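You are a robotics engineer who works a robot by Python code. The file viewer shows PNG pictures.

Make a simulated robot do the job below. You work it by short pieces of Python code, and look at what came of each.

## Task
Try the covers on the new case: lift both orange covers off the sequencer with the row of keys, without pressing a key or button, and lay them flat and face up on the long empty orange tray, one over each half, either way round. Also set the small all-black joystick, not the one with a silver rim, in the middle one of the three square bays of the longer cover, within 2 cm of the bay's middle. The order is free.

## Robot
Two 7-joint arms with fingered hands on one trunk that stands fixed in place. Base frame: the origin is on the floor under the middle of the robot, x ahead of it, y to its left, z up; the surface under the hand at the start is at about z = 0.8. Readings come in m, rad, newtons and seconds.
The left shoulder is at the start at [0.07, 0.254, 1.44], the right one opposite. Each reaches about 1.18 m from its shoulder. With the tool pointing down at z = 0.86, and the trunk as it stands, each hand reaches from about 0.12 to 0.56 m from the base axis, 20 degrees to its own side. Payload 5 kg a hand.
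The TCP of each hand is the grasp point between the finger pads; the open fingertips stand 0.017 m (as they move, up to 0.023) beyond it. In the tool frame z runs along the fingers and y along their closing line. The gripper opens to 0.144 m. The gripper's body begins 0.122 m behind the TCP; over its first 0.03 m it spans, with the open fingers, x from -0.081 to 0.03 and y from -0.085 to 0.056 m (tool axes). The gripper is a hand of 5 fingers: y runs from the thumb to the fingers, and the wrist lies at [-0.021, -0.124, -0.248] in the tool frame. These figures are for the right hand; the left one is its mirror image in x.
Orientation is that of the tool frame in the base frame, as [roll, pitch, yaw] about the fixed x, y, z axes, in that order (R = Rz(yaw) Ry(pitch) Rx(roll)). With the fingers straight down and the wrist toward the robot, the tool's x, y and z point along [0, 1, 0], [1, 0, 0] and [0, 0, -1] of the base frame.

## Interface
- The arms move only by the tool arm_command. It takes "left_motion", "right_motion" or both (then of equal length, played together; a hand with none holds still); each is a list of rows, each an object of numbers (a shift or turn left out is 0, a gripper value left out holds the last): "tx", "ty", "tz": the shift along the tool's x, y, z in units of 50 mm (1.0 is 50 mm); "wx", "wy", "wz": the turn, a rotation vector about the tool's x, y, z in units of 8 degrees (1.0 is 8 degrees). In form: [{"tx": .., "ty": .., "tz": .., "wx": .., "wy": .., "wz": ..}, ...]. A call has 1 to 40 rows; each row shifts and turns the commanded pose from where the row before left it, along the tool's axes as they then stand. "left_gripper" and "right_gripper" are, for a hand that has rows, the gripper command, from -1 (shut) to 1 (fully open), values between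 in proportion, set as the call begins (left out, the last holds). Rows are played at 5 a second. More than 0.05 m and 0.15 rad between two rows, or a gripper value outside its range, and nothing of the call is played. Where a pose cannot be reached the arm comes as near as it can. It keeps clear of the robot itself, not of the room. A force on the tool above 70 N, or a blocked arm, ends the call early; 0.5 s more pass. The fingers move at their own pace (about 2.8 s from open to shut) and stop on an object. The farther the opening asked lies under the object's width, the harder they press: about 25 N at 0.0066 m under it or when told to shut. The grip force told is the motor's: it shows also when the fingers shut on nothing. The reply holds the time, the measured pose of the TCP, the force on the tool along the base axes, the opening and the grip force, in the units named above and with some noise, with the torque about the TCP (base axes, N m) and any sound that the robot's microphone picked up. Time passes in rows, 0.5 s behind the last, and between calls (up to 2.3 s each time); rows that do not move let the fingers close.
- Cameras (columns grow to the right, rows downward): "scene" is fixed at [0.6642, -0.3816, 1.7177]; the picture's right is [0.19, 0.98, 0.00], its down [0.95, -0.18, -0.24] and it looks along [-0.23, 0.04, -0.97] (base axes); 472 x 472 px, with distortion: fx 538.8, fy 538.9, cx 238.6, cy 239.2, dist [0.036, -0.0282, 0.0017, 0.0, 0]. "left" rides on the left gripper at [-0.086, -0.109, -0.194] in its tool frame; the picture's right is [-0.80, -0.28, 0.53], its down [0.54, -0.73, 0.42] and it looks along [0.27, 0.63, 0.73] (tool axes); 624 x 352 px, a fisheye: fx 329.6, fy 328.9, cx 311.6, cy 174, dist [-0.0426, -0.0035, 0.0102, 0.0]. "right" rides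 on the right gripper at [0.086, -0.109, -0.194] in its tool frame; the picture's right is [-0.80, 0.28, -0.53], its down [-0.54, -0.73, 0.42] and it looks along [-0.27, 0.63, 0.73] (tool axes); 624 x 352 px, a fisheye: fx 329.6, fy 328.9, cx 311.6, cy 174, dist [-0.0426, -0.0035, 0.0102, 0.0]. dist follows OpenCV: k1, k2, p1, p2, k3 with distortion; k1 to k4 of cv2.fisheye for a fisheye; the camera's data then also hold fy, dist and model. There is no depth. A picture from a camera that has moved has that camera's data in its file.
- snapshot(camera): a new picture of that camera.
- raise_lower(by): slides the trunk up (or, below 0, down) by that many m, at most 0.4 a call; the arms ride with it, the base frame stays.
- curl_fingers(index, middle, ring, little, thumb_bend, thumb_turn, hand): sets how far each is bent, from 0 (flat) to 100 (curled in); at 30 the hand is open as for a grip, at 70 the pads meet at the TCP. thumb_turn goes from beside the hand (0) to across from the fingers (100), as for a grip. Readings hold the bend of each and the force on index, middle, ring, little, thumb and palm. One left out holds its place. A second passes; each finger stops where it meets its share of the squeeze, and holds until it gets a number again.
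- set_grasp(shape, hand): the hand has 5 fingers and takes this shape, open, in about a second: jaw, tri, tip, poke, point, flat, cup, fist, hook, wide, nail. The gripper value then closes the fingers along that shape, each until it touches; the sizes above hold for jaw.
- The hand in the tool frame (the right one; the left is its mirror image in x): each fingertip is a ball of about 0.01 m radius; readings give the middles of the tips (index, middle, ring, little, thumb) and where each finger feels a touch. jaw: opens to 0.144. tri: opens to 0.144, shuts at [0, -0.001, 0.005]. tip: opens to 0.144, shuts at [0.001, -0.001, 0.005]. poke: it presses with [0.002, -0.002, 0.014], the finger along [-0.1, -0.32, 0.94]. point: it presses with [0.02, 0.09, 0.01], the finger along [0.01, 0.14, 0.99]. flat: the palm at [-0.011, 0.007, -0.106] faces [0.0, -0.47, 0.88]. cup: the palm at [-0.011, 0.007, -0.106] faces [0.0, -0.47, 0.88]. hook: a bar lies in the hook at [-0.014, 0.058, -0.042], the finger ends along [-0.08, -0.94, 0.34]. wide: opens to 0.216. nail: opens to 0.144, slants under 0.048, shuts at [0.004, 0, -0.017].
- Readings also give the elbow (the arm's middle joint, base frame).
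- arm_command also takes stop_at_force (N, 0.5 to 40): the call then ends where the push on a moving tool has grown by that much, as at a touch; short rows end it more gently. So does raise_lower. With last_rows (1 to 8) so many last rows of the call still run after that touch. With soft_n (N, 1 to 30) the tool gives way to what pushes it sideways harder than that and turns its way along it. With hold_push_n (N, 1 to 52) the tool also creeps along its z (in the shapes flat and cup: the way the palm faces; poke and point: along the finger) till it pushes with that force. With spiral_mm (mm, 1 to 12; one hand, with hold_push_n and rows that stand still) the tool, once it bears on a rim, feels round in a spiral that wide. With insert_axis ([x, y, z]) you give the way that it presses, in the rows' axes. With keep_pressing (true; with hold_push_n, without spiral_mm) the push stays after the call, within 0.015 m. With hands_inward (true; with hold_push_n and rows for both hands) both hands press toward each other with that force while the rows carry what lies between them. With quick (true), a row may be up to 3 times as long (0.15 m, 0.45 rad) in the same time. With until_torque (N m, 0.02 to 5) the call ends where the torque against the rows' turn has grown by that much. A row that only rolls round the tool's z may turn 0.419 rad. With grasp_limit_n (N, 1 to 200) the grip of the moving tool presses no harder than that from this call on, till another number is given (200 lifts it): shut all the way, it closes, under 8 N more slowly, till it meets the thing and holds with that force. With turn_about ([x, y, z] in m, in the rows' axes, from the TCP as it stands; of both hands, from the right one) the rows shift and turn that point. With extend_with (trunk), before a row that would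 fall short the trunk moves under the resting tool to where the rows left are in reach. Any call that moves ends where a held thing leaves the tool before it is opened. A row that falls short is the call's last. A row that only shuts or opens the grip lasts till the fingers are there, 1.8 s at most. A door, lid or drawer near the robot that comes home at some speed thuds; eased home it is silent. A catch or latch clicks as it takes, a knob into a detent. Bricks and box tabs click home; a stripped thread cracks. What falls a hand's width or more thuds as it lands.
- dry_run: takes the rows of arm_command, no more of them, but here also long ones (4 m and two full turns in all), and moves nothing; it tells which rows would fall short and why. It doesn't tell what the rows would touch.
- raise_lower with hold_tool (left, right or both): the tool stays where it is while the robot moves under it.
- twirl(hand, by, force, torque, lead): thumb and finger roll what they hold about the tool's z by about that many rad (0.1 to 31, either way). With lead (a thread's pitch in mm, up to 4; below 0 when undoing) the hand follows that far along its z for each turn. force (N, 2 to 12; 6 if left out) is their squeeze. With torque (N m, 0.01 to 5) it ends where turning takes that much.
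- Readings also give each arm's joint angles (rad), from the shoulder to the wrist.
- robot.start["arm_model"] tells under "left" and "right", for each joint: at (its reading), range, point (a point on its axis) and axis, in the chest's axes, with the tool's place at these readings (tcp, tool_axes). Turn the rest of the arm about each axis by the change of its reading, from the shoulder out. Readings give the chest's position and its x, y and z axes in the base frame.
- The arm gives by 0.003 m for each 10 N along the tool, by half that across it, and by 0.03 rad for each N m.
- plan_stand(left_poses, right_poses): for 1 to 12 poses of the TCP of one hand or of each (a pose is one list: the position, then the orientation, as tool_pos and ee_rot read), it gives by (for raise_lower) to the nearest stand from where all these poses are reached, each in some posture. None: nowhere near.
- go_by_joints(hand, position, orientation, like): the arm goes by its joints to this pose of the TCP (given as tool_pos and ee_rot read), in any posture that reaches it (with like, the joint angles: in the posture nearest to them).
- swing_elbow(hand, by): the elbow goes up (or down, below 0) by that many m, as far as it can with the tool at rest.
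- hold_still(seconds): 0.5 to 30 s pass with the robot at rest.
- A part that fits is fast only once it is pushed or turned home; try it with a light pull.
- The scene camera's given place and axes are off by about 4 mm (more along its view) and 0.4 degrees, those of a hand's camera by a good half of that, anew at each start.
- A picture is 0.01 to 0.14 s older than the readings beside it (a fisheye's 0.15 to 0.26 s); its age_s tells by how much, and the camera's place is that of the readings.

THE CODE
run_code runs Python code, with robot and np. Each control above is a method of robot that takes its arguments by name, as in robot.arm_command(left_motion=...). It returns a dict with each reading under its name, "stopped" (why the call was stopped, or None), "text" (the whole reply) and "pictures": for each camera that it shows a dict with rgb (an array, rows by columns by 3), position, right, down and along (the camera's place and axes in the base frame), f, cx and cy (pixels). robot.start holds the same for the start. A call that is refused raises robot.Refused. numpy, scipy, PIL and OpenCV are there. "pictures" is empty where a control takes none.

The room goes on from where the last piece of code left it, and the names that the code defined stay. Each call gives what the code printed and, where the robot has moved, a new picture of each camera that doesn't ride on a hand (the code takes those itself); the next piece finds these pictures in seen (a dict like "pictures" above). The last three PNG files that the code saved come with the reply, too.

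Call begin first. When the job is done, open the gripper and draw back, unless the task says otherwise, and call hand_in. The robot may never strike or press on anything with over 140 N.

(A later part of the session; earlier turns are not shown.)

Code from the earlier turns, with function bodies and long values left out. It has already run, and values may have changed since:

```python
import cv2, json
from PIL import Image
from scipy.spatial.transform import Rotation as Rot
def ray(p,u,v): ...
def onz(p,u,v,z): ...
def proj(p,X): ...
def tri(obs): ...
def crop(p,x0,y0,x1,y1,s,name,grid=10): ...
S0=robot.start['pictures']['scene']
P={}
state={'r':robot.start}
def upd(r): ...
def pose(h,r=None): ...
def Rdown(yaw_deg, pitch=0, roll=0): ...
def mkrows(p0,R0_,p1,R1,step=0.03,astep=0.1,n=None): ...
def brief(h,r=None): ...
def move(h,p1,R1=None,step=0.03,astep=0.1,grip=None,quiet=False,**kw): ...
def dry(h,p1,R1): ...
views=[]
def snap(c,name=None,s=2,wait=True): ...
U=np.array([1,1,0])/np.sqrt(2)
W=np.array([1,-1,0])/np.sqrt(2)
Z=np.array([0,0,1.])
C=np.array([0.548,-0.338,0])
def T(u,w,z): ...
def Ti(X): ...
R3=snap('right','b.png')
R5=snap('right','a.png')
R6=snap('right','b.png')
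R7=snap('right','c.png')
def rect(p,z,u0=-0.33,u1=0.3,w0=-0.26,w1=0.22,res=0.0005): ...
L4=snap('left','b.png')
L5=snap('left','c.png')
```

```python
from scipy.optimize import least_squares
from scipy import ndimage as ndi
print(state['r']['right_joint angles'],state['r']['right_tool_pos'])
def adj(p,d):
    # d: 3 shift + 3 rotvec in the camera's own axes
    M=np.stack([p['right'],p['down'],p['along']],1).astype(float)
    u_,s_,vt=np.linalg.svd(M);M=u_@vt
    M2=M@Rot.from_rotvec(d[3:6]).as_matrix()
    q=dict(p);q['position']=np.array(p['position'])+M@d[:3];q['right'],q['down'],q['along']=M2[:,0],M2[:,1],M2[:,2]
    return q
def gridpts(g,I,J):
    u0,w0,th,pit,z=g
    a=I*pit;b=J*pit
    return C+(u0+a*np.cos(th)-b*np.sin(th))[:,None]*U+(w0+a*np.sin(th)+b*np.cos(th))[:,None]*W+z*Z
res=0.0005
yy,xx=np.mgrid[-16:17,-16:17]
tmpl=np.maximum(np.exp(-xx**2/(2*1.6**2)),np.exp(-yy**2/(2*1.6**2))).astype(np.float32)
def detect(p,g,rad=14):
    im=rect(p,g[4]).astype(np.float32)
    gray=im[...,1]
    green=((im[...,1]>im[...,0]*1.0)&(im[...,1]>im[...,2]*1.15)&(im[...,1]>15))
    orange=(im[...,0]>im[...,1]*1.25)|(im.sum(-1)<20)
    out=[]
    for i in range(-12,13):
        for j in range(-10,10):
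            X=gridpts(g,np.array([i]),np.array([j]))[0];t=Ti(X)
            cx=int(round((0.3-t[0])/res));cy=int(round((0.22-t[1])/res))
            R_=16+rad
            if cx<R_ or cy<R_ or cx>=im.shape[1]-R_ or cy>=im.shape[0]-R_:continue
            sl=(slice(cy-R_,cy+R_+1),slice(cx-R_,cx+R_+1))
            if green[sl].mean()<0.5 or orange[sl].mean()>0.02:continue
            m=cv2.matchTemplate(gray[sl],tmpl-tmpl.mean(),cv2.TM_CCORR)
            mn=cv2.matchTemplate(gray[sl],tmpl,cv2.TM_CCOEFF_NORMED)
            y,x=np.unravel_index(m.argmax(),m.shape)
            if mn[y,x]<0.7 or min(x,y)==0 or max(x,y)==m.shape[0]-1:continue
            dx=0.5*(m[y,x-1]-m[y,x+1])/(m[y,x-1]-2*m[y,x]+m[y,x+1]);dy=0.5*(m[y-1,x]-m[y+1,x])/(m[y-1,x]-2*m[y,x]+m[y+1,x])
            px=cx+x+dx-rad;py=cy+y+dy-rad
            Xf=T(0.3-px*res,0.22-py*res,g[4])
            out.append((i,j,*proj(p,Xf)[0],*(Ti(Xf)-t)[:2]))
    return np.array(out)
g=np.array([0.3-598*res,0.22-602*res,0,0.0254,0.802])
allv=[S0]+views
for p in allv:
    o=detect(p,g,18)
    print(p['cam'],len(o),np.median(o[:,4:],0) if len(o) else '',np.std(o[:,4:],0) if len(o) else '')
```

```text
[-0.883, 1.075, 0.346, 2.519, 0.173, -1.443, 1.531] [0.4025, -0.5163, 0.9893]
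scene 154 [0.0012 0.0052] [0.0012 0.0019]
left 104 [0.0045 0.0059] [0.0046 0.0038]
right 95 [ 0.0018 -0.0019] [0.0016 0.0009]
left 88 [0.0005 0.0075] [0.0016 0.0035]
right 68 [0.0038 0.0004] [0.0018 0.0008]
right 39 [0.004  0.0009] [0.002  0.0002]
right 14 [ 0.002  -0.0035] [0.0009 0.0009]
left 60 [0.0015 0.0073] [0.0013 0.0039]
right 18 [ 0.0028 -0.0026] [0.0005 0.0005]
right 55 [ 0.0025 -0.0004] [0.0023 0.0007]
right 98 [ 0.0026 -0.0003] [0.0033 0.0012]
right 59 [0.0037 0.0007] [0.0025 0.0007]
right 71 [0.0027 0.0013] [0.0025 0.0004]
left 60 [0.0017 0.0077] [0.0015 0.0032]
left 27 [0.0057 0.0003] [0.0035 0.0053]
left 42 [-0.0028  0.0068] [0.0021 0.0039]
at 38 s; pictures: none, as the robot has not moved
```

```python
cams=['scene','left','right']
mount={c:np.zeros(6) for c in cams}
pv=[np.zeros(6) for p in allv]
def solve(obs,g,mount,pv,fixpitch=False):
    nv=len(allv)
    x0=np.concatenate([g]+[mount[c] for c in cams]+pv)
    def f(x):
        g_=x[:5];r=[]
        for k,p in enumerate(allv):
            d=x[5+6*cams.index(p['cam']):][:6];e=x[23+6*k:][:6]
            o=obs[k]
            if len(o):
                q=adj(adj(p,d),e)
                rr=((proj(q,gridpts(g_,o[:,0],o[:,1]))-o[:,2:4])/0.3).ravel()
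                r.append(np.sign(rr)*np.sqrt(4*np.log1p(rr**2/4)))
            r.append(e/np.array([.0004]*3+[.0012]*3))
        r.append(x[5:11]/np.array([.004,.004,.008,.007,.007,.007]))
        r.append(x[11:23]/np.array(([.0025]*3+[.0045]*3)*2))
        if fixpitch: r.append([(x[3]-0.0254)/1e-6])
        return np.concatenate(r)
    s=least_squares(f,x0,x_scale=0.001,max_nfev=30)
    x=s.x
    cov=np.linalg.inv(s.jac.T@s.jac)
    print('cost',s.cost,len(s.fun),'g',x[:5],x[3],'sd',np.sqrt(np.diag(cov))[:5])
    return x[:5],{c:x[5+6*i:11+6*i] for i,c in enumerate(cams)},[x[23+6*k:29+6*k] for k in range(nv)]
mount['left']=np.zeros(6)
for it in range(3):
    obs=[detect(adj(adj(p,mount[p['cam']]),pv[k]),g,18 if it==0 else 8) for k,p in enumerate(allv)]
    if it==0:
        obs=[o[np.abs(o[:,4:]-np.median(o[:,4:],0)).max(1)<0.005] for o in obs]
    g,mount,pv=solve(obs,g,mount,pv)
    print([len(o) for o in obs])
print(mount)
for k,p in enumerate(allv):
    q=adj(adj(p,mount[p['cam']]),pv[k]);o=obs[k]
    print(p['cam'],np.round(pv[k]*1000,2),np.median(np.abs(proj(q,gridpts(g,o[:,0],o[:,1]))-o[:,2:4])))
```

```text
cost 252.40580819151722 2034 g [ 0.0019 -0.077  -0.0005  0.0254  0.8008] 0.025350629534316677 sd [0.0004 0.0003 0.001  0.     0.0005]
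[150, 75, 95, 78, 67, 38, 14, 52, 18, 53, 89, 57, 68, 55, 15, 36]
cost 367.60262216851066 3008 g [ 0.0019 -0.077  -0.001   0.0254  0.8012] 0.025364546327206743 sd [0.0004 0.0003 0.0009 0.     0.0005]
[166, 126, 120, 152, 72, 46, 29, 125, 26, 75, 119, 75, 82, 119, 29, 86]
cost 362.82759315775786 2998 g [ 0.0019 -0.077  -0.0011  0.0254  0.8012] 0.025365974326527294 sd [0.0004 0.0003 0.0009 0.     0.0005]
[161, 126, 120, 154, 72, 46, 29, 126, 26, 75, 118, 74, 81, 119, 29, 86]
{'scene': array([ 0.0014,  0.0035,  0.0069,  0.0043, -0.0012, -0.0029]), 'left': array([ 0.0033,  0.0022,  0.0031, -0.0019,  0.0037, -0.0046]), 'right': array([-0.0009, -0.0008,  0.006 , -0.0021,  0.0027, -0.0003])}
scene [ 0.01  0.03  0.02  0.13 -0.03 -0.08] 0.027834145301369517
left [ 0.08  0.12  0.02 -1.37 -0.52  0.27] 0.07448783311121332
right [ 0.08 -0.33  0.58  0.78  0.85  0.66] 0.08728924195447973
left [ 0.05  0.51  0.55 -1.   -1.05  0.22] 0.07134845878838547
right [-0.74 -0.44  0.81  0.23  0.88  0.1 ] 0.04631745849417257
right [ 0.35  0.53 -0.43 -0.57 -0.57 -1.54] 0.05277913114170474
right [-0.46  0.09  0.37 -0.11 -0.6   0.8 ] 0.060739046495186244
left [-0.08  0.51  0.51 -1.06 -1.    0.22] 0.06508639642326841
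right [-0.15  0.06  0.34  0.41 -0.57 -0.23] 0.09935749420817785
right [ 0.72  1.06 -1.39 -0.8   0.44 -0.59] 0.08558015439973587
right [ 0.08 -0.55  0.02 -1.15  0.44  0.99] 0.08945112593836768
right [ 0.05 -0.36  0.26  0.56 -0.07  0.34] 0.05134301370590322
right [ 0.03 -0.07 -0.43  0.51 -0.63 -0.54] 0.053573580856834724
left [-0.06  0.53 -1.11 -1.08 -0.05  0.72] 0.059099661578784435
left [ 0.1  -1.81  0.85  5.86  2.43 -1.7 ] 0.5878930597471594
left [-0.01  0.19 -0.74 -1.49  0.45 -0.05] 0.0787144340554704
at 38 s; pictures: none, as the robot has not moved
```

```python
pv[14]=np.zeros(6)
obs[14]=obs[14][:0]
g,mount,pv=solve(obs,g,mount,pv)
obs=[detect(adj(adj(p,mount[p['cam']]),pv[k]),g,7) for k,p in enumerate(allv)]
g,mount,pv=solve(obs,g,mount,pv)
print(mount)
for k,p in enumerate(allv):
    q=adj(adj(p,mount[p['cam']]),pv[k]);o=obs[k]
    print(p['cam'],len(o),np.round(pv[k]*1000,2),np.median(np.abs(proj(q,gridpts(g,o[:,0],o[:,1]))-o[:,2:4])))
def loc(p,verbose=True,rad=8):
    q=adj(p,mount[p['cam']]);o=detect(q,g,rad)
    if len(o)<6:
        if verbose:print('few grid points',len(o))
        return q
    def f(e):
        rr=((proj(adj(q,e),gridpts(g,o[:,0],o[:,1]))-o[:,2:4])/0.3).ravel()
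        return np.concatenate([np.sign(rr)*np.sqrt(4*np.log1p(rr**2/4)),e/np.array([.0006]*3+[.0015]*3)])
    s=least_squares(f,np.zeros(6),x_scale=0.001)
    if verbose:print('loc',p['cam'],len(o),np.round(s.x*1000,2),round(float(np.median(np.abs(s.fun[:-6]))*0.3),3))
    return adj(q,s.x)
V={}
names=['S0','L0','R0','L1','R1','R2','R3','L2','R4','R5','R6','R7','R8','L3','L4','L5']
for k,n in enumerate(names): V[n]=adj(adj(allv[k],mount[allv[k]['cam']]),pv[k])
F={'h1':[('S0',191.3,253.3),('R0',89.4,281.6),('R5',217.3,276)],
'h2':[('S0',216.2,270.2),('L0',588.5,144),('R0',80.5,243.3),('R5',188.3,231.3),('R3',179.3,337.3)],
'h3':[('S0',241.5,287.2),('L0',551,138.6),('R0',74.3,206.8),('R3',112.2,298.5)],
'joy':[('S0',261.3,234.5),('L0',561.5,226.5),('R0',18.5,238.5),('R4',111,308)],
'screwmidfar':[('S0',245.7,307.7),('L0',533.8,119.5),('R0',87.5,187.8),('R3',94,263)],
'screwmidnear':[('S0',273.8,266.5),('L0',527.5,182),('R0',35.5,196.3),('R3',40.8,326.3)],
'screwL':[('S0',316.5,352.3),('L0',436.3,114.3),('R0',78.5,109.5)],
'screwR':[('S0',168.3,251.8),('R0',109.6,303.5),('R5',253,300.5)],
'red':[('S0',273.3,307.5),('L0',504.3,132.7),('R0',68.5,165.3),('R3',39.7,241.5)],
'green':[('S0',283.3,306.5),('L0',493.7,139),('R0',61.8,158.2),('R3',18.7,235)],
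'shaft':[('L0',518.3,124.8),('R3',68,243.5),('R0',74,173)],
'strip':[('S0',273.5,257.5),('L0',533.3,203),('R0',30,210),('R4',69,262)],
}
for k,v in F.items():
    X,e=tri([(V[a],b,c) for a,b,c in v]);P[k]=X;print(k,Ti(X),e)
```

```text
cost 217.52323283230209 2940 g [ 0.0021 -0.0775 -0.0009  0.0254  0.8025] 0.025397118941233813 sd [0.0004 0.0003 0.001  0.     0.0005]
cost 227.5762334898311 3090 g [ 0.0021 -0.0776 -0.0014  0.0254  0.803 ] 0.025393455210142732 sd [0.0004 0.0003 0.0009 0.     0.0005]
{'scene': array([ 0.0019,  0.003 ,  0.0043,  0.0046, -0.0013, -0.0031]), 'left': array([ 0.0023,  0.0023,  0.001 , -0.0031,  0.0029, -0.0044]), 'right': array([ 0.0001, -0.0018,  0.0046, -0.002 ,  0.0024, -0.0005])}
scene 179 [ 0.02  0.03  0.01  0.14 -0.04 -0.09] 0.027610064475965146
left 126 [-0.21 -0.25  0.43 -0.26 -0.44 -0.02] 0.07580517527929942
right 121 [ 0.13 -0.21  0.32  0.64  0.57  0.65] 0.08624705519591203
left 157 [-0.16  0.32  0.62  0.01 -0.65 -0.18] 0.07166109547958399
right 72 [-0.7  -0.24  0.5  -0.33  0.45 -0.16] 0.04569196670210829
right 46 [ 0.4   0.47 -0.39 -0.39 -0.37 -1.49] 0.05519564493953055
right 29 [-0.47 -0.15  0.94  0.71  0.06  1.21] 0.069270547839551
left 125 [-0.24  0.29  0.6  -0.08 -0.69 -0.15] 0.06423619705334715
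right 27 [-0.08 -0.21  0.86  0.76 -0.24 -0.06] 0.08837953727163494
right 76 [ 0.63  0.78 -1.15 -0.6   0.59 -0.52] 0.08833258040756675
right 120 [-0.07 -0.47 -0.21 -1.19  0.33  0.93] 0.08892443930702143
right 74 [ 0.01 -0.15 -0.05  0.17 -0.39  0.14] 0.04581496968307874
right 82 [ 0.16  0.14 -0.69  0.08 -0.83 -0.73] 0.05354361893617465
left 121 [-0.19  0.18 -0.87  0.27  0.21  0.29] 0.056337976020628844
left 42 [ 0.85  0.04 -0.4  -0.04  1.08  0.17] 0.05138762404233432
left 91 [ 0.   -0.53 -0.35 -0.12  0.69 -0.43] 0.07643476614347833
h1 [-0.1236 -0.0042  0.8261] [0.0, 0.0002, 0.0002]
h2 [-0.0721 -0.0043  0.8257] [0.0004, 0.0004, 0.0, 0.0001, 0.0001]
h3 [-0.0209 -0.0044  0.8258] [0.0005, 0.0005, 0.0001, 0.0002]
joy [-0.0466 -0.1023  0.8109] [0.0008, 0.0011, 0.0003, 0.0008]
screwmidfar [0.0037 0.0197 0.8258] [0.0003, 0.0003, 0.0001, 0.0002]
screwmidnear [ 0.0038 -0.064   0.8247] [0.0004, 0.0005, 0.0001, 0.0002]
screwL [0.1379 0.0144 0.8251] [0.0004, 0.0004, 0.0001]
screwR [-0.1566  0.0153  0.8261] [0.0006, 0.0001, 0.0007]
red [ 0.041  -0.0061  0.8289] [0.0004, 0.0004, 0.0002, 0.0002]
green [ 0.0536 -0.0165  0.8288] [0.0004, 0.0004, 0.0001, 0.0002]
shaft [0.0233 0.0018 0.8376] [0.0003, 0.0003, 0.0002]
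strip [-0.0066 -0.0801  0.8045] [0.0009, 0.0004, 0.0007, 0.0005]
at 38 s; pictures: none, as the robot has not moved
```

```python
def planeview(p,fn,a0,a1,b0,b1,res,tick=0.01):
    As=np.arange(a0,a1,res*np.sign(a1-a0));Bs=np.arange(b0,b1,res*np.sign(b1-b0))
    aa,bb=np.meshgrid(As,Bs)
    X=fn(aa[...,None],bb[...,None])
    uv=proj(p,X.reshape(-1,3)).reshape(aa.shape+(2,)).astype(np.float32)
    im=cv2.remap(p['rgb'],uv[...,0],uv[...,1],cv2.INTER_CUBIC).copy()
    for a in np.arange(np.ceil(min(a0,a1)/tick),max(a0,a1)/tick)*tick:
        x=int(round(abs(a-a0)/res));cv2.line(im,(x,0),(x,7),(255,255,255),1)
        if tick/res>45 or round(a/tick)%2==0: cv2.putText(im,'%d'%round(a*1000),(x-12,20),0,0.38,(255,255,255),1)
    for b in np.arange(np.ceil(min(b0,b1)/tick),max(b0,b1)/tick)*tick:
        y=int(round(abs(b-b0)/res));cv2.line(im,(0,y),(7,y),(255,255,255),1);cv2.putText(im,'%d'%round(b*1000),(9,y+4),0,0.38,(255,255,255),1)
    return im
def top(p,z,u0,u1,w0,w1,res=0.00025,**k): return planeview(p,lambda a,b:C+a*U+b*W+z*Z,u1,u0,w1,w0,res,**k)
def side(p,w,u0,u1,z0,z1,res=0.00025,**k): return planeview(p,lambda a,b:C+a*U+w*W+b*Z,u1,u0,z1,z0,res,**k)
def save(ims,name,ax=0): Image.fromarray(np.concatenate(ims,ax)).save(name)
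save([top(V[n],0.8255,-0.18,0.17,-0.085,0.04) for n in ['R6','L5']],'a.png')
save([top(V[n],0.816,-0.18,0.17,0.10,0.24) for n in ['R1','L3']],'b.png')
save([side(V['R4'],-0.069,-0.17,0.03,0.795,0.84,0.00014,tick=0.005),side(V['L4'],-0.069,-0.04,0.16,0.795,0.84,0.00014,tick=0.005)[:,:1429],side(V['R3'],-0.069,-0.1,0.1,0.795,0.84,0.00014,tick=0.005)[:,:1429]],'c.png')
```

```text
at 38 s; pictures: a.png, b.png, c.png
```

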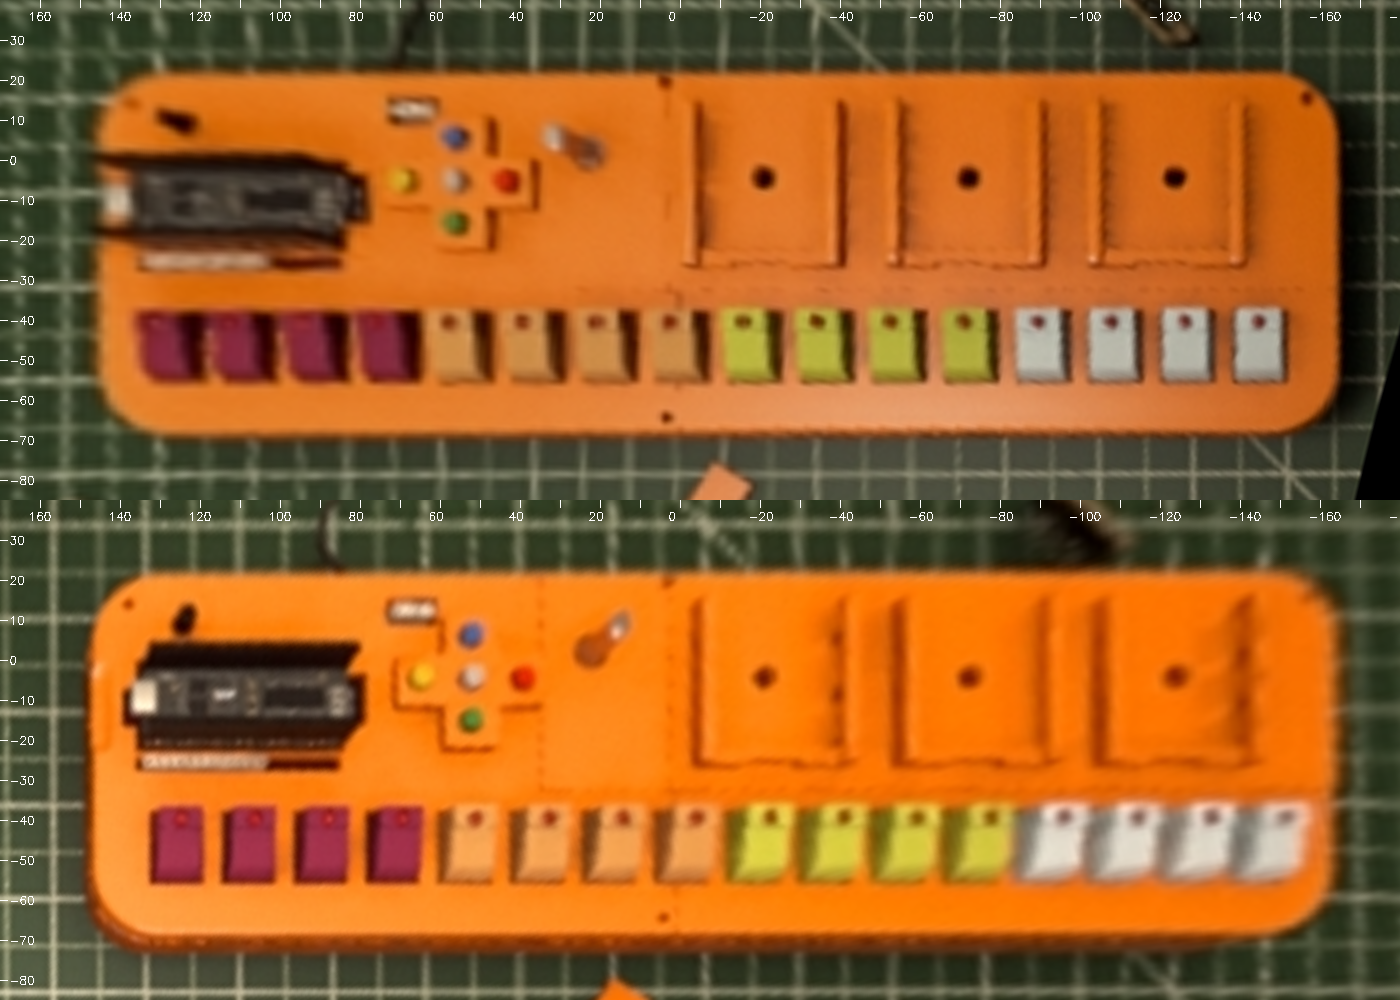

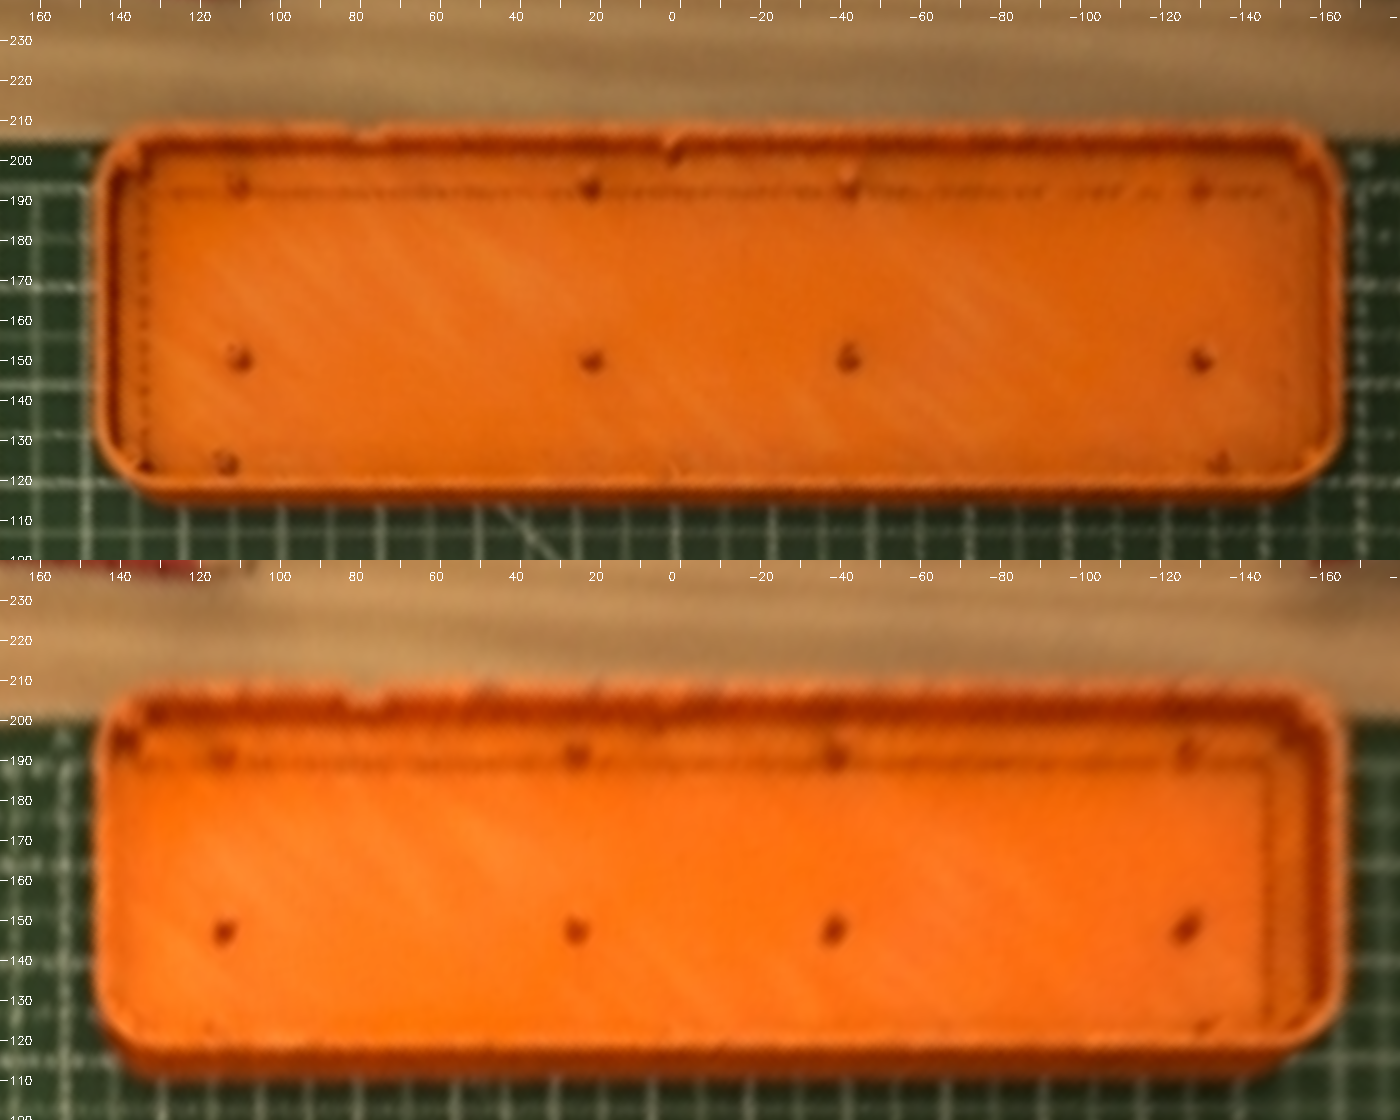

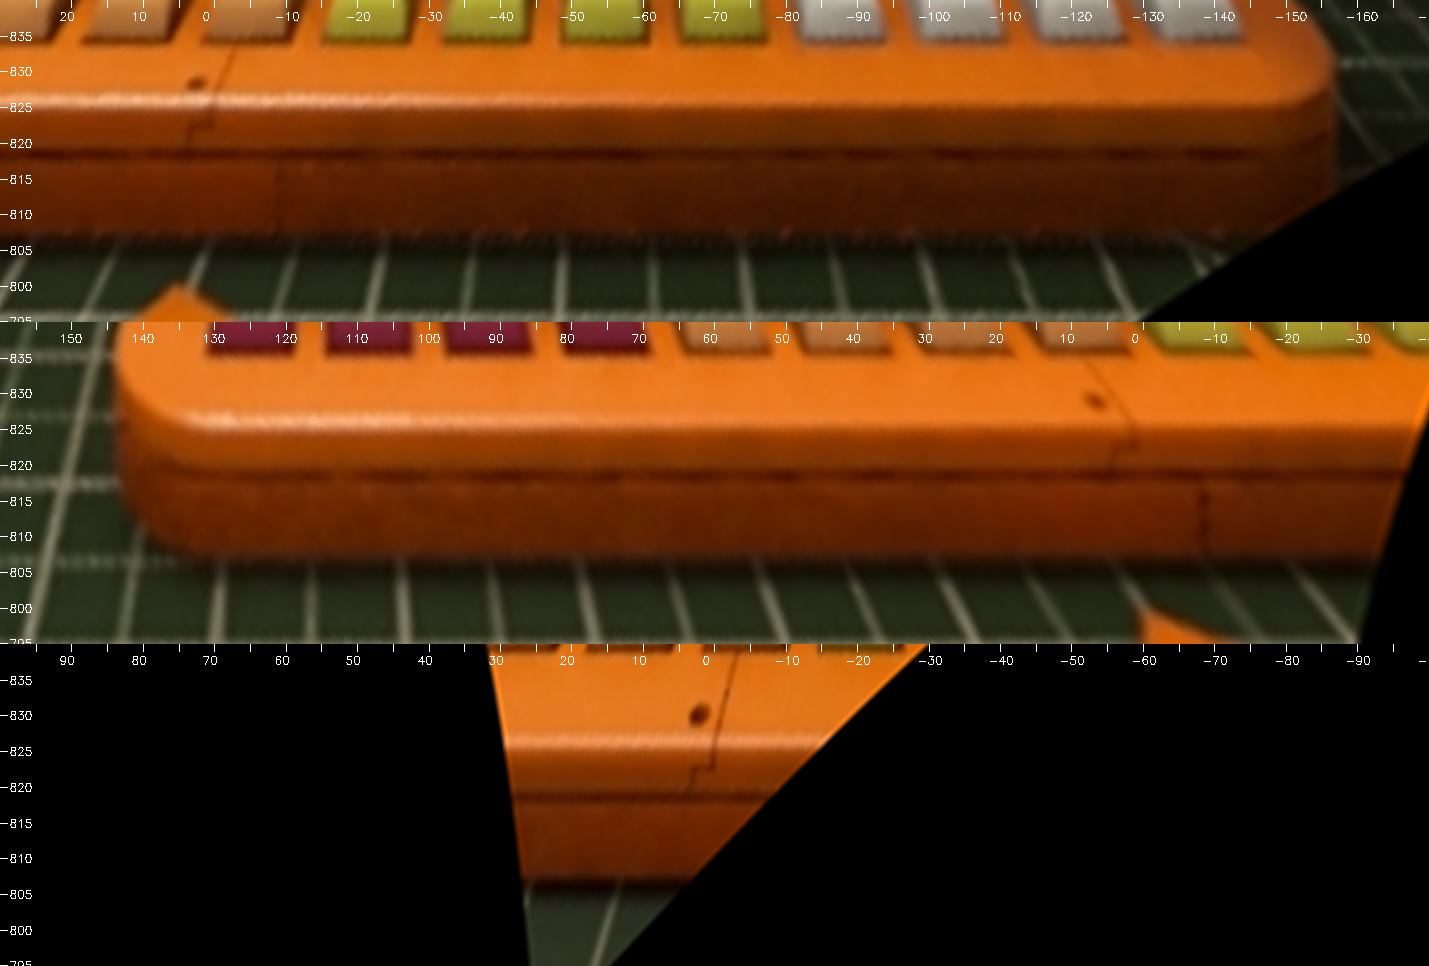

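```python
move('left',T(0.24,-0.03,0.96),Rdown(35,15))
r=upd(robot.raise_lower(by=0.05));brief('right');brief('left')
r=upd(robot.set_grasp(shape='tri',hand='right'))
def gv(o): return o/0.144*2-1
for o in (0.115,0.105,0.095,0.088):
    r=upd(robot.arm_command(right_motion=[{}]*4,right_gripper=gv(o)))
    print(o,r['right_opening'],r['right_bend']);print(np.array(r['right_fingertips']))
q=snap('right','a.png')
```

```text
left t 39.2 pos [0.6955, -0.1465, 0.9615] rot [165.    0.2  35.1] F [0.7, -0.1, -0.4] T [0.05, 0.02, 0.01] open 0.1438 gf 0.0 ff [0.0, 0.0, 0.0, 0.1, 0.2, 0.1] stop None
right t 40.4 pos [0.4037, -0.5182, 1.0386] rot [175.3   0.1  45. ] F [-0.4, -1.5, -0.3] T [0.05, 0.0, -0.03] open 0.0154 gf 0.0 ff [0.0, 0.0, 0.1, 0.0, 0.0, 0.0] stop None
left t 40.4 pos [0.6977, -0.1472, 1.0105] rot [165.2   0.2  34.8] F [0.0, -0.2, -0.4] T [0.01, 0.0, -0.01] open 0.1438 gf 0.0 ff [0.0, 0.1, 0.0, 0.1, 0.0, 0.0] stop None
0.115 0.1165 [38.0, 38.0, 95.0, 96.0, 37.0, 99.0]
[[ 0.0115  0.0671  0.0067]
 [-0.0127  0.0681  0.0057]
 [-0.0344 -0.0093 -0.0781]
 [-0.0519 -0.0119 -0.0869]
 [-0.0002 -0.0676  0.0055]]
0.105 0.107 [41.0, 41.0, 95.0, 96.0, 39.0, 99.0]
[[ 0.012   0.0633  0.0057]
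 [-0.0119  0.062   0.0051]
 [-0.0344 -0.0093 -0.0781]
 [-0.0511 -0.0116 -0.0879]
 [-0.0004 -0.0638  0.0047]]
0.095 0.0929 [44.0, 44.0, 95.0, 96.0, 45.0, 99.0]
[[ 0.0124  0.0577  0.0062]
 [-0.0122  0.0567  0.0052]
 [-0.0354 -0.0102 -0.0793]
 [-0.0518 -0.0127 -0.0876]
 [ 0.0001 -0.0591  0.004 ]]
0.088 0.0875 [45.0, 45.0, 95.0, 96.0, 46.0, 99.0]
[[ 0.0119  0.0541  0.0053]
 [-0.0126  0.0547  0.0048]
 [-0.0354 -0.0102 -0.0793]
 [-0.0514 -0.0121 -0.0872]
 [ 0.0001 -0.0562  0.0042]]
at 47 s; pictures: scene, a.png
```

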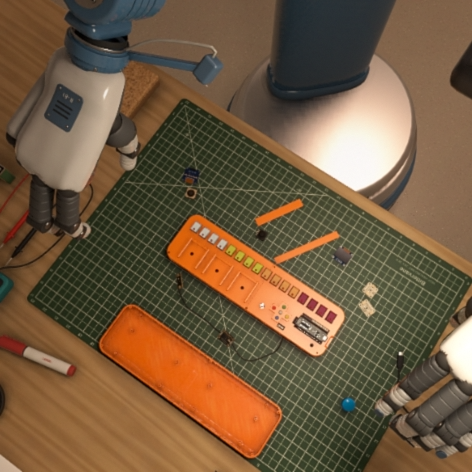

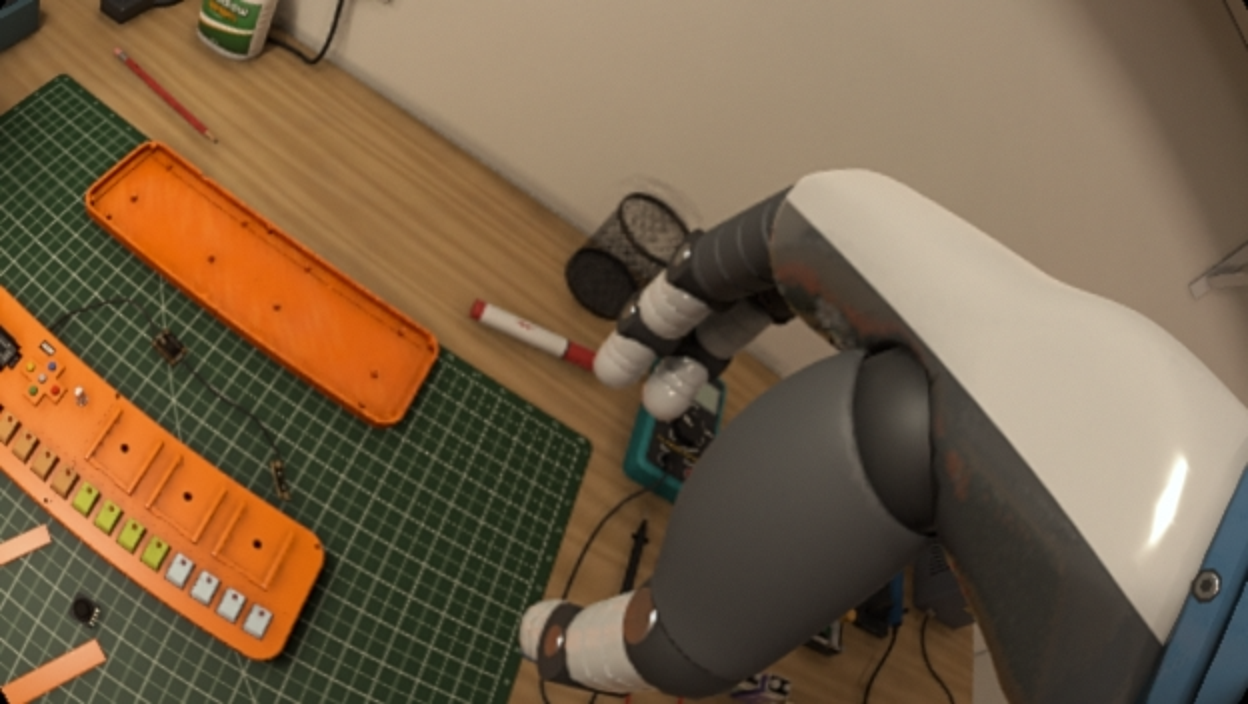

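```python
def tips(h,r=None):
    r=r or state['r'];p,R=pose(h,r)
    return p+np.array(r[h+'_fingertips'])@R.T
def fine(h,p1,R1,tol=0.0005,it=3,step=0.01,**kw):
    for i in range(it):
        p,R=avgpose(h)
        e=np.linalg.norm(p-p1);a=np.linalg.norm(Rot.from_matrix(R.T@R1).as_rotvec())
        if e<tol and a<0.003:break
        rows=mkrows(p,R,p1,R1,step,0.05)
        r=upd(robot.arm_command(**{h+'_motion':rows+[{}]},**kw))
        if r['stopped']: print(r['stopped']);break
    p,R=avgpose(h)
    print('fine',Ti(p),'err',np.round((Ti(p)-Ti(p1))*1000,2),'rot err',np.round(Rot.from_matrix(R1.T@R).as_rotvec()*1000,1))
def avgpose(h,n=2):
    ps=[];Rs=[]
    for i in range(n):
        r=upd(robot.hold_still(seconds=0.5));p,R=pose(h);ps.append(p);Rs.append(R)
    return np.mean(ps,0),Rot.from_matrix(np.array(Rs)).mean().as_matrix()
RD=Rdown(45)
move('right',T(-0.235,0.0,0.87),RD,step=0.02)
move('right',T(-0.235,0.0,0.83),RD,step=0.008)
fine('right',T(-0.235,0.0,0.826),RD)
print(Ti(tips('right')))
r=upd(robot.arm_command(right_motion=[{'tz':0.0006/0.05}]*25,stop_at_force=1.5))
brief('right');print(r['text']);print(Ti(tips('right')))
q=loc(snap('right'))
a=np.array(Image.fromarray(q['rgb']).resize((1872,1056),Image.BICUBIC))
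for t in tips('right')[[0,1,4]]:
    uv=proj(q,t)[0];rad=0.0105/np.linalg.norm(t-q['position'])*q['f']
    cv2.circle(a,(int(uv[0]*3+1),int(uv[1]*3+1)),int(rad*3),(0,255,0),1)
Image.fromarray(a[400:,500:1300]).save('a.png')
move('right',T(-0.235,0.0,0.86),RD,step=0.008)
```

```text
right t 50.3 pos [0.3808, -0.5037, 0.8701] rot [-179.9   -0.2   45. ] F [1.1, 0.2, -0.3] T [0.06, 0.01, -0.04] open 0.0875 gf 0.1 ff [0.0, 0.1, 0.1, 0.0, 0.1, 0.0] stop None
right t 52.0 pos [0.3831, -0.5043, 0.8291] rot [-179.9   -0.1   45.3] F [-0.3, 0.3, 0.0] T [-0.01, -0.04, -0.01] open 0.0875 gf 0.1 ff [0.0, 0.0, 0.0, 0.1, 0.0, 0.1] stop None
fine [-0.2349  0.0004  0.8256] err [ 0.06  0.39 -0.45] rot err [-6.6 -1.  -1.6]
[[-0.223   0.0545  0.8205]
 [-0.2475  0.0551  0.8211]
 [-0.2703 -0.0103  0.9048]
 [-0.2863 -0.0122  0.9127]
 [-0.235  -0.0558  0.8209]]
right t 60.5 pos [0.3819, -0.5042, 0.8202] rot [179.7   0.1  44.9] F [0.5, -0.9, 1.4] T [0.02, 0.07, 0.04] open 0.0878 gf 0.2 ff [0.0, 0.3, 0.1, 0.0, 0.7, 0.0] stop stopped in row 12 (right hand): the force on the tool changed by as much as was asked; the commanded pose now lies on the row's line, as far along as the tool got
clock: 60.5
left_tool_pos: [0.6963, -0.1465, 1.012]
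left_ee_rot: [2.883, 0.004, 0.607]
left_force: [0.3, 0.0, -0.2]
left_ft_torque: [-0.01, 0.01, 0.0]
left_opening: 0.1438
left_gripper_force: 0.0
left_shape: jaw
left_bend: [30.0, 30.0, 30.0, 30.0, 30.0, 97.0]
left_finger forces: [0.1, 0.1, 0.1, 0.0, 0.0, 0.0]
left_fingertips: [[-0.0091, 0.0813, 0.0046], [0.0163, 0.0826, 0.0063], [0.0393, 0.0841, 0.0004], [0.0615, 0.0809, -0.0262], [0.0003, -0.0829, 0.0028]]
left_joint angles: [0.895, 0.415, -1.295, 1.717, 0.689, -0.745, 0.351]
left_elbow: [0.4208, 0.4138, 1.2194]
right_tool_pos: [0.3819, -0.5042, 0.8202]
right_ee_rot: [3.136, 0.001, 0.784]
right_force: [0.5, -0.9, 1.4]
right_ft_torque: [0.02, 0.07, 0.04]
right_opening: 0.0878
right_gripper_force: 0.2
right_shape: tri
right_bend: [45.0, 45.0, 95.0, 96.0, 46.0, 99.0]
right_finger forces: [0.0, 0.3, 0.1, 0.0, 0.7, 0.0]
right_fingertips: [[0.0119, 0.0541, 0.0053], [-0.0126, 0.0547, 0.0048], [-0.0354, -0.0102, -0.0793], [-0.0514, -0.0121, -0.0872], [0.0001, -0.0562, 0.0042]]
right_touch: [-, [-0.0174, 0.0535, 0.0171], -, -, [0.0043, -0.0616, 0.0169]]
right_joint angles: [-0.649, 0.901, -0.133, 2.133, -0.094, -1.168, 1.576]
right_elbow: [-0.0811, -0.6178, 1.2318]
right joints allow a turn about the tool's z of: [1.745, -1.396]
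trunk travel left (down, up): [-0.586, 0.354]
chest position: [0.0059, -0.0022, 1.4873]
chest axes: [[1.0, 0.0, -0.0035], [0.0, 1.0, 0.0019], [0.0035, -0.0019, 1.0]]
stopped in row 12 (right hand): the force on the tool changed by as much as was asked; the commanded pose now lies on the row's line, as far along as the tool got
[[-0.2232  0.0542  0.8152]
 [-0.2477  0.0548  0.8157]
 [-0.2703 -0.0106  0.8995]
 [-0.2863 -0.0126  0.9074]
 [-0.2348 -0.0561  0.8157]]
loc right 34 [ 0.08  0.77 -0.37 -0.05  1.24 -1.02] 0.057
right t 62.3 pos [0.3828, -0.5045, 0.8574] rot [179.7  -0.1  45.3] F [0.0, 0.5, -0.3] T [-0.02, 0.0, 0.01] open 0.0873 gf 0.1 ff [0.1, 0.1, 0.0, 0.1, 0.1, 0.0] stop None
at 62 s; pictures: scene, a.png
```

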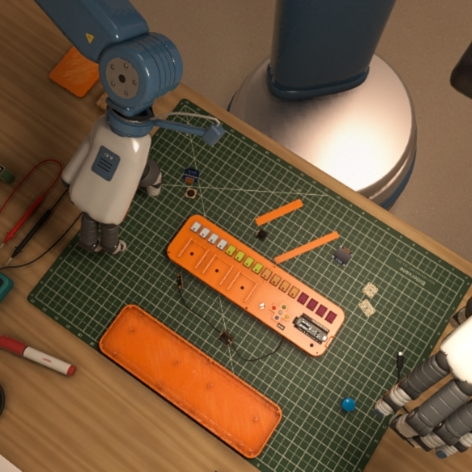

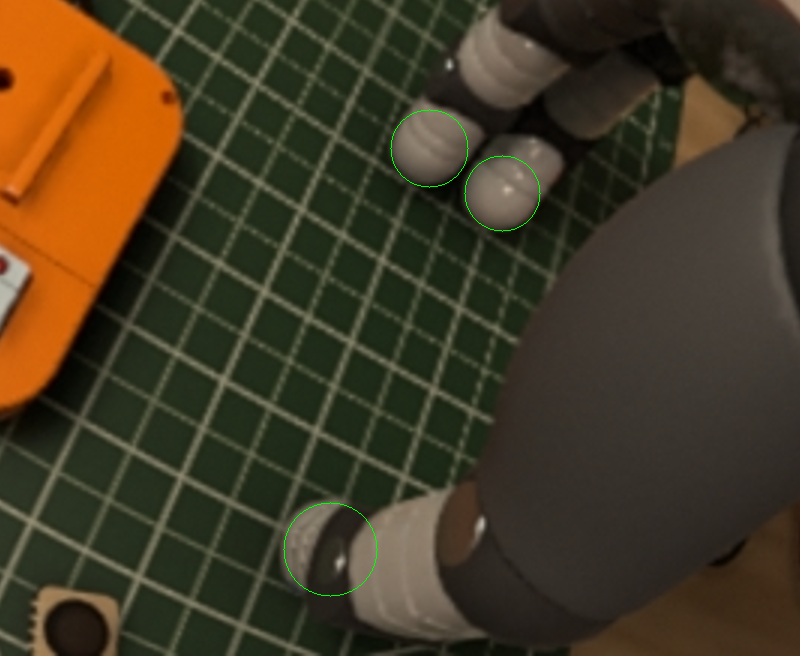

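```python
upd(robot.arm_command(left_motion=[{}]*10,left_gripper=-0.8))
move('left',T(0.275,-0.02,0.93),Rdown(30,42),step=0.02)
move('left',T(0.275,-0.02,0.895),Rdown(30,42),step=0.01)
move('right',T(-0.235,0.0,0.90),RD,step=0.015,grip=gv(0.108))
move('right',T(0.053,-0.0233,0.90),RD,step=0.02)
move('right',T(0.053,-0.0233,0.862),RD,step=0.008)
fine('right',T(0.053,-0.0233,0.858),RD)
print(Ti(tips('right')))
qr=loc(snap('right','a.png'));ql=loc(snap('left','b.png'))
print(Ti(qr['position']),Ti(ql['position']))
```

```text
left t 68.3 pos [0.7288, -0.128, 0.9282] rot [137.6   0.1  30.1] F [-1.0, 0.3, -0.7] T [-0.04, -0.04, 0.03] open 0.0136 gf 0.1 ff [0.0, 0.1, 0.0, 0.0, 0.0, 0.0] stop None
left t 69.5 pos [0.7292, -0.1283, 0.8955] rot [138.1  -0.3  30.1] F [-0.1, -0.4, 0.5] T [-0.01, 0.02, -0.01] open 0.0136 gf 0.0 ff [0.0, 0.0, 0.0, 0.1, 0.0, 0.0] stop None
right t 70.5 pos [0.3822, -0.5029, 0.902] rot [-179.8    0.    44.5] F [-1.0, 0.4, -0.4] T [-0.01, -0.02, 0.02] open 0.105 gf 0.1 ff [0.0, 0.0, 0.0, 0.0, 0.1, 0.1] stop None
right t 74.1 pos [0.5681, -0.2841, 0.901] rot [179.9   0.1  45. ] F [0.3, -0.3, 0.2] T [0.02, -0.02, 0.0] open 0.1051 gf 0.1 ff [0.0, 0.0, 0.1, 0.1, 0.1, 0.0] stop None
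right t 75.5 pos [0.569, -0.2855, 0.8618] rot [-179.8   -0.1   45. ] F [-0.6, -0.1, 0.8] T [0.02, 0.03, -0.02] open 0.1051 gf 0.0 ff [0.0, 0.1, 0.1, 0.0, 0.0, 0.1] stop None
fine [ 0.0544 -0.0231  0.8582] err [1.45 0.25 0.2 ] rot err [-7.6 -2.  -0.6]
[[ 0.0667  0.041   0.8525]
 [ 0.0434  0.0409  0.8535]
 [ 0.0192 -0.0338  0.9375]
 [ 0.0032 -0.0358  0.9454]
 [ 0.0541 -0.0877  0.8544]]
loc right 76 [ 0.51 -0.68 -0.78  1.15  2.94 -1.68] 0.046
loc left 50 [ 0.67 -0.46 -0.68  0.65 -0.01 -0.23] 0.055
[ 0.1402 -0.1315  1.0475] [ 0.2428 -0.2452  0.9647]
at 82 s; pictures: scene, a.png, b.png
```

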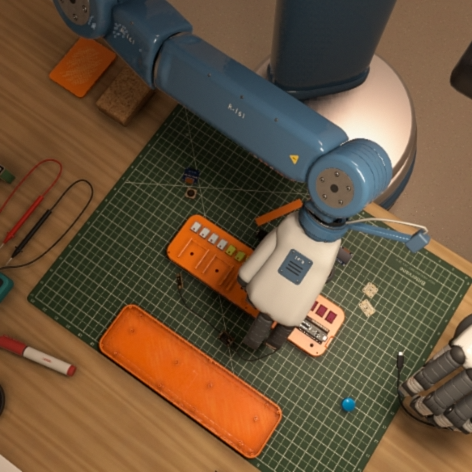

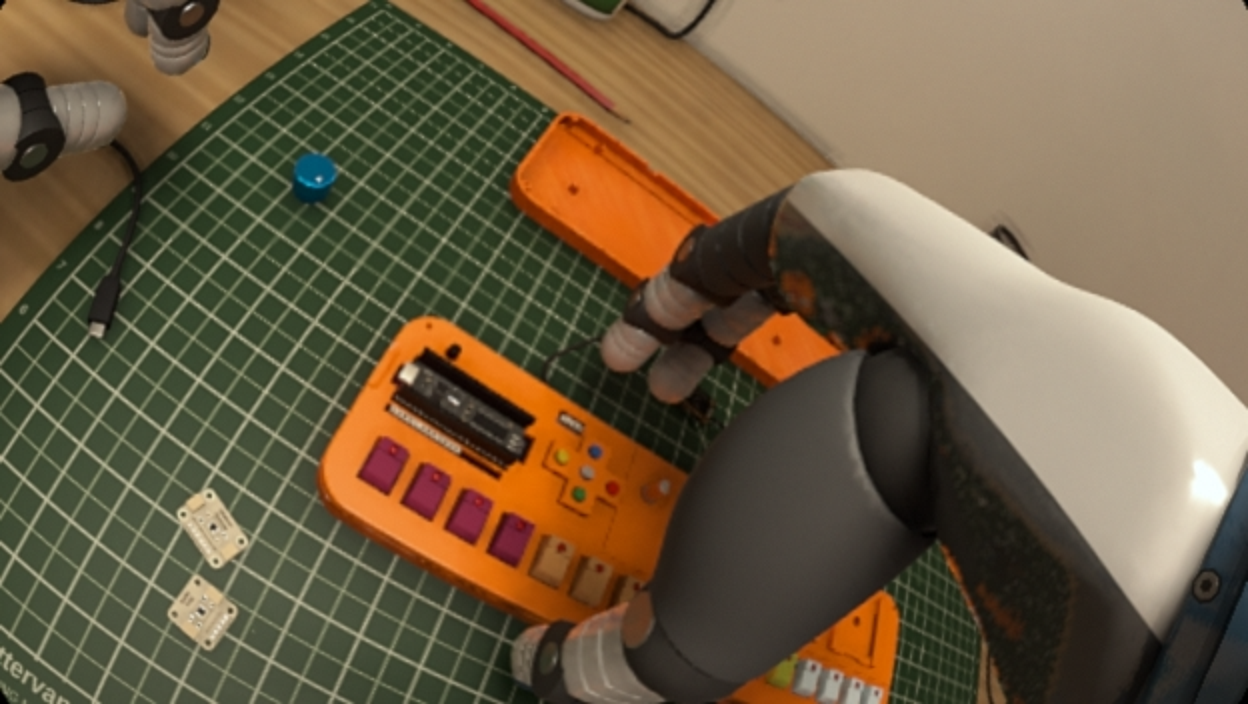

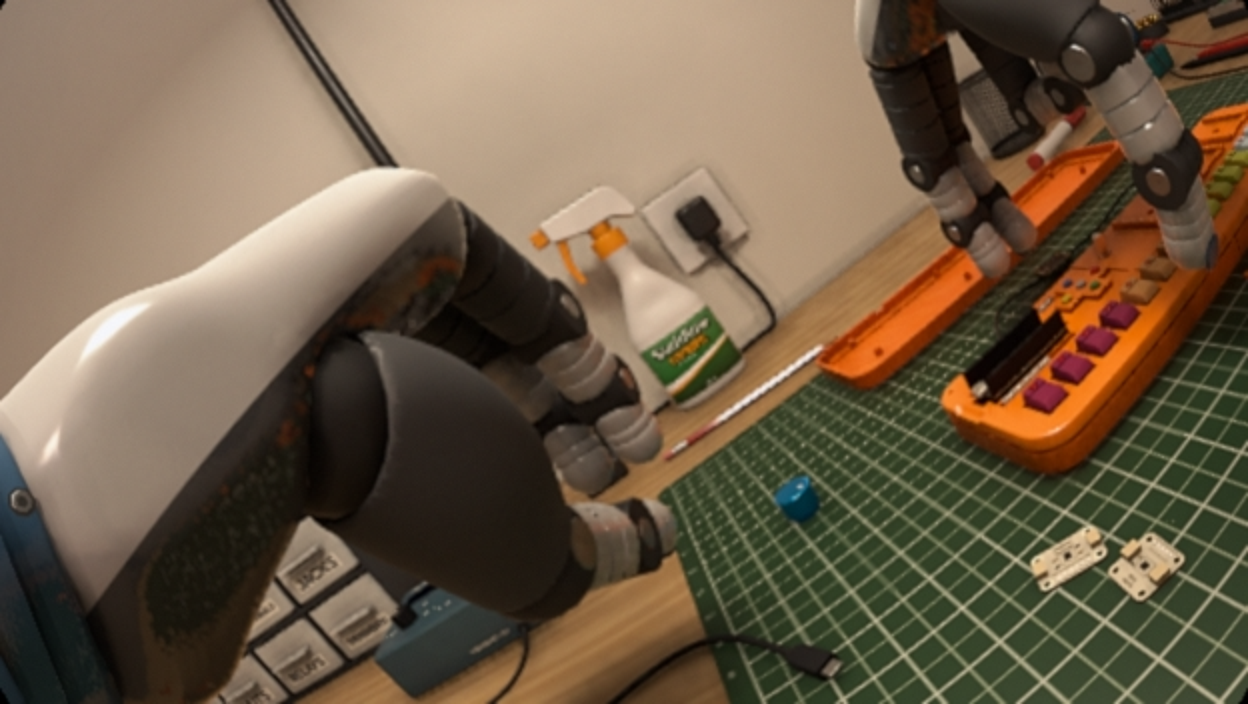

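```python
move('right',T(0.054,-0.0233,0.8283),RD,step=0.003,stop_at_force=3)
fine('right',T(0.054,-0.0233,0.8283),RD,it=2)
print(Ti(tips('right')))
qr=loc(snap('right','a.png'));ql=loc(snap('left'))
crop(ql,440,60,624,260,6,'b.png')
```

```text
right t 84.5 pos [0.5692, -0.2829, 0.8272] rot [-180.    -0.1   45.1] F [1.3, -0.2, -0.2] T [0.02, -0.02, 0.01] open 0.1051 gf 0.1 ff [0.0, 0.1, 0.1, 0.0, 0.0, 0.0] stop None
fine [ 0.053  -0.0238  0.8281] err [-0.97 -0.46 -0.2 ] rot err [-6.6 -2.   3.4]
[[ 0.065   0.0403  0.8223]
 [ 0.0417  0.0401  0.8233]
 [ 0.0178 -0.0346  0.9074]
 [ 0.0019 -0.0366  0.9153]
 [ 0.0529 -0.0884  0.8244]]
loc right 67 [-0.4   0.81  0.63 -1.12  1.36  0.39] 0.054
loc left 50 [ 0.71 -0.49 -0.64  0.63 -0.03 -0.24] 0.053
at 90 s; pictures: scene, a.png, b.png
```

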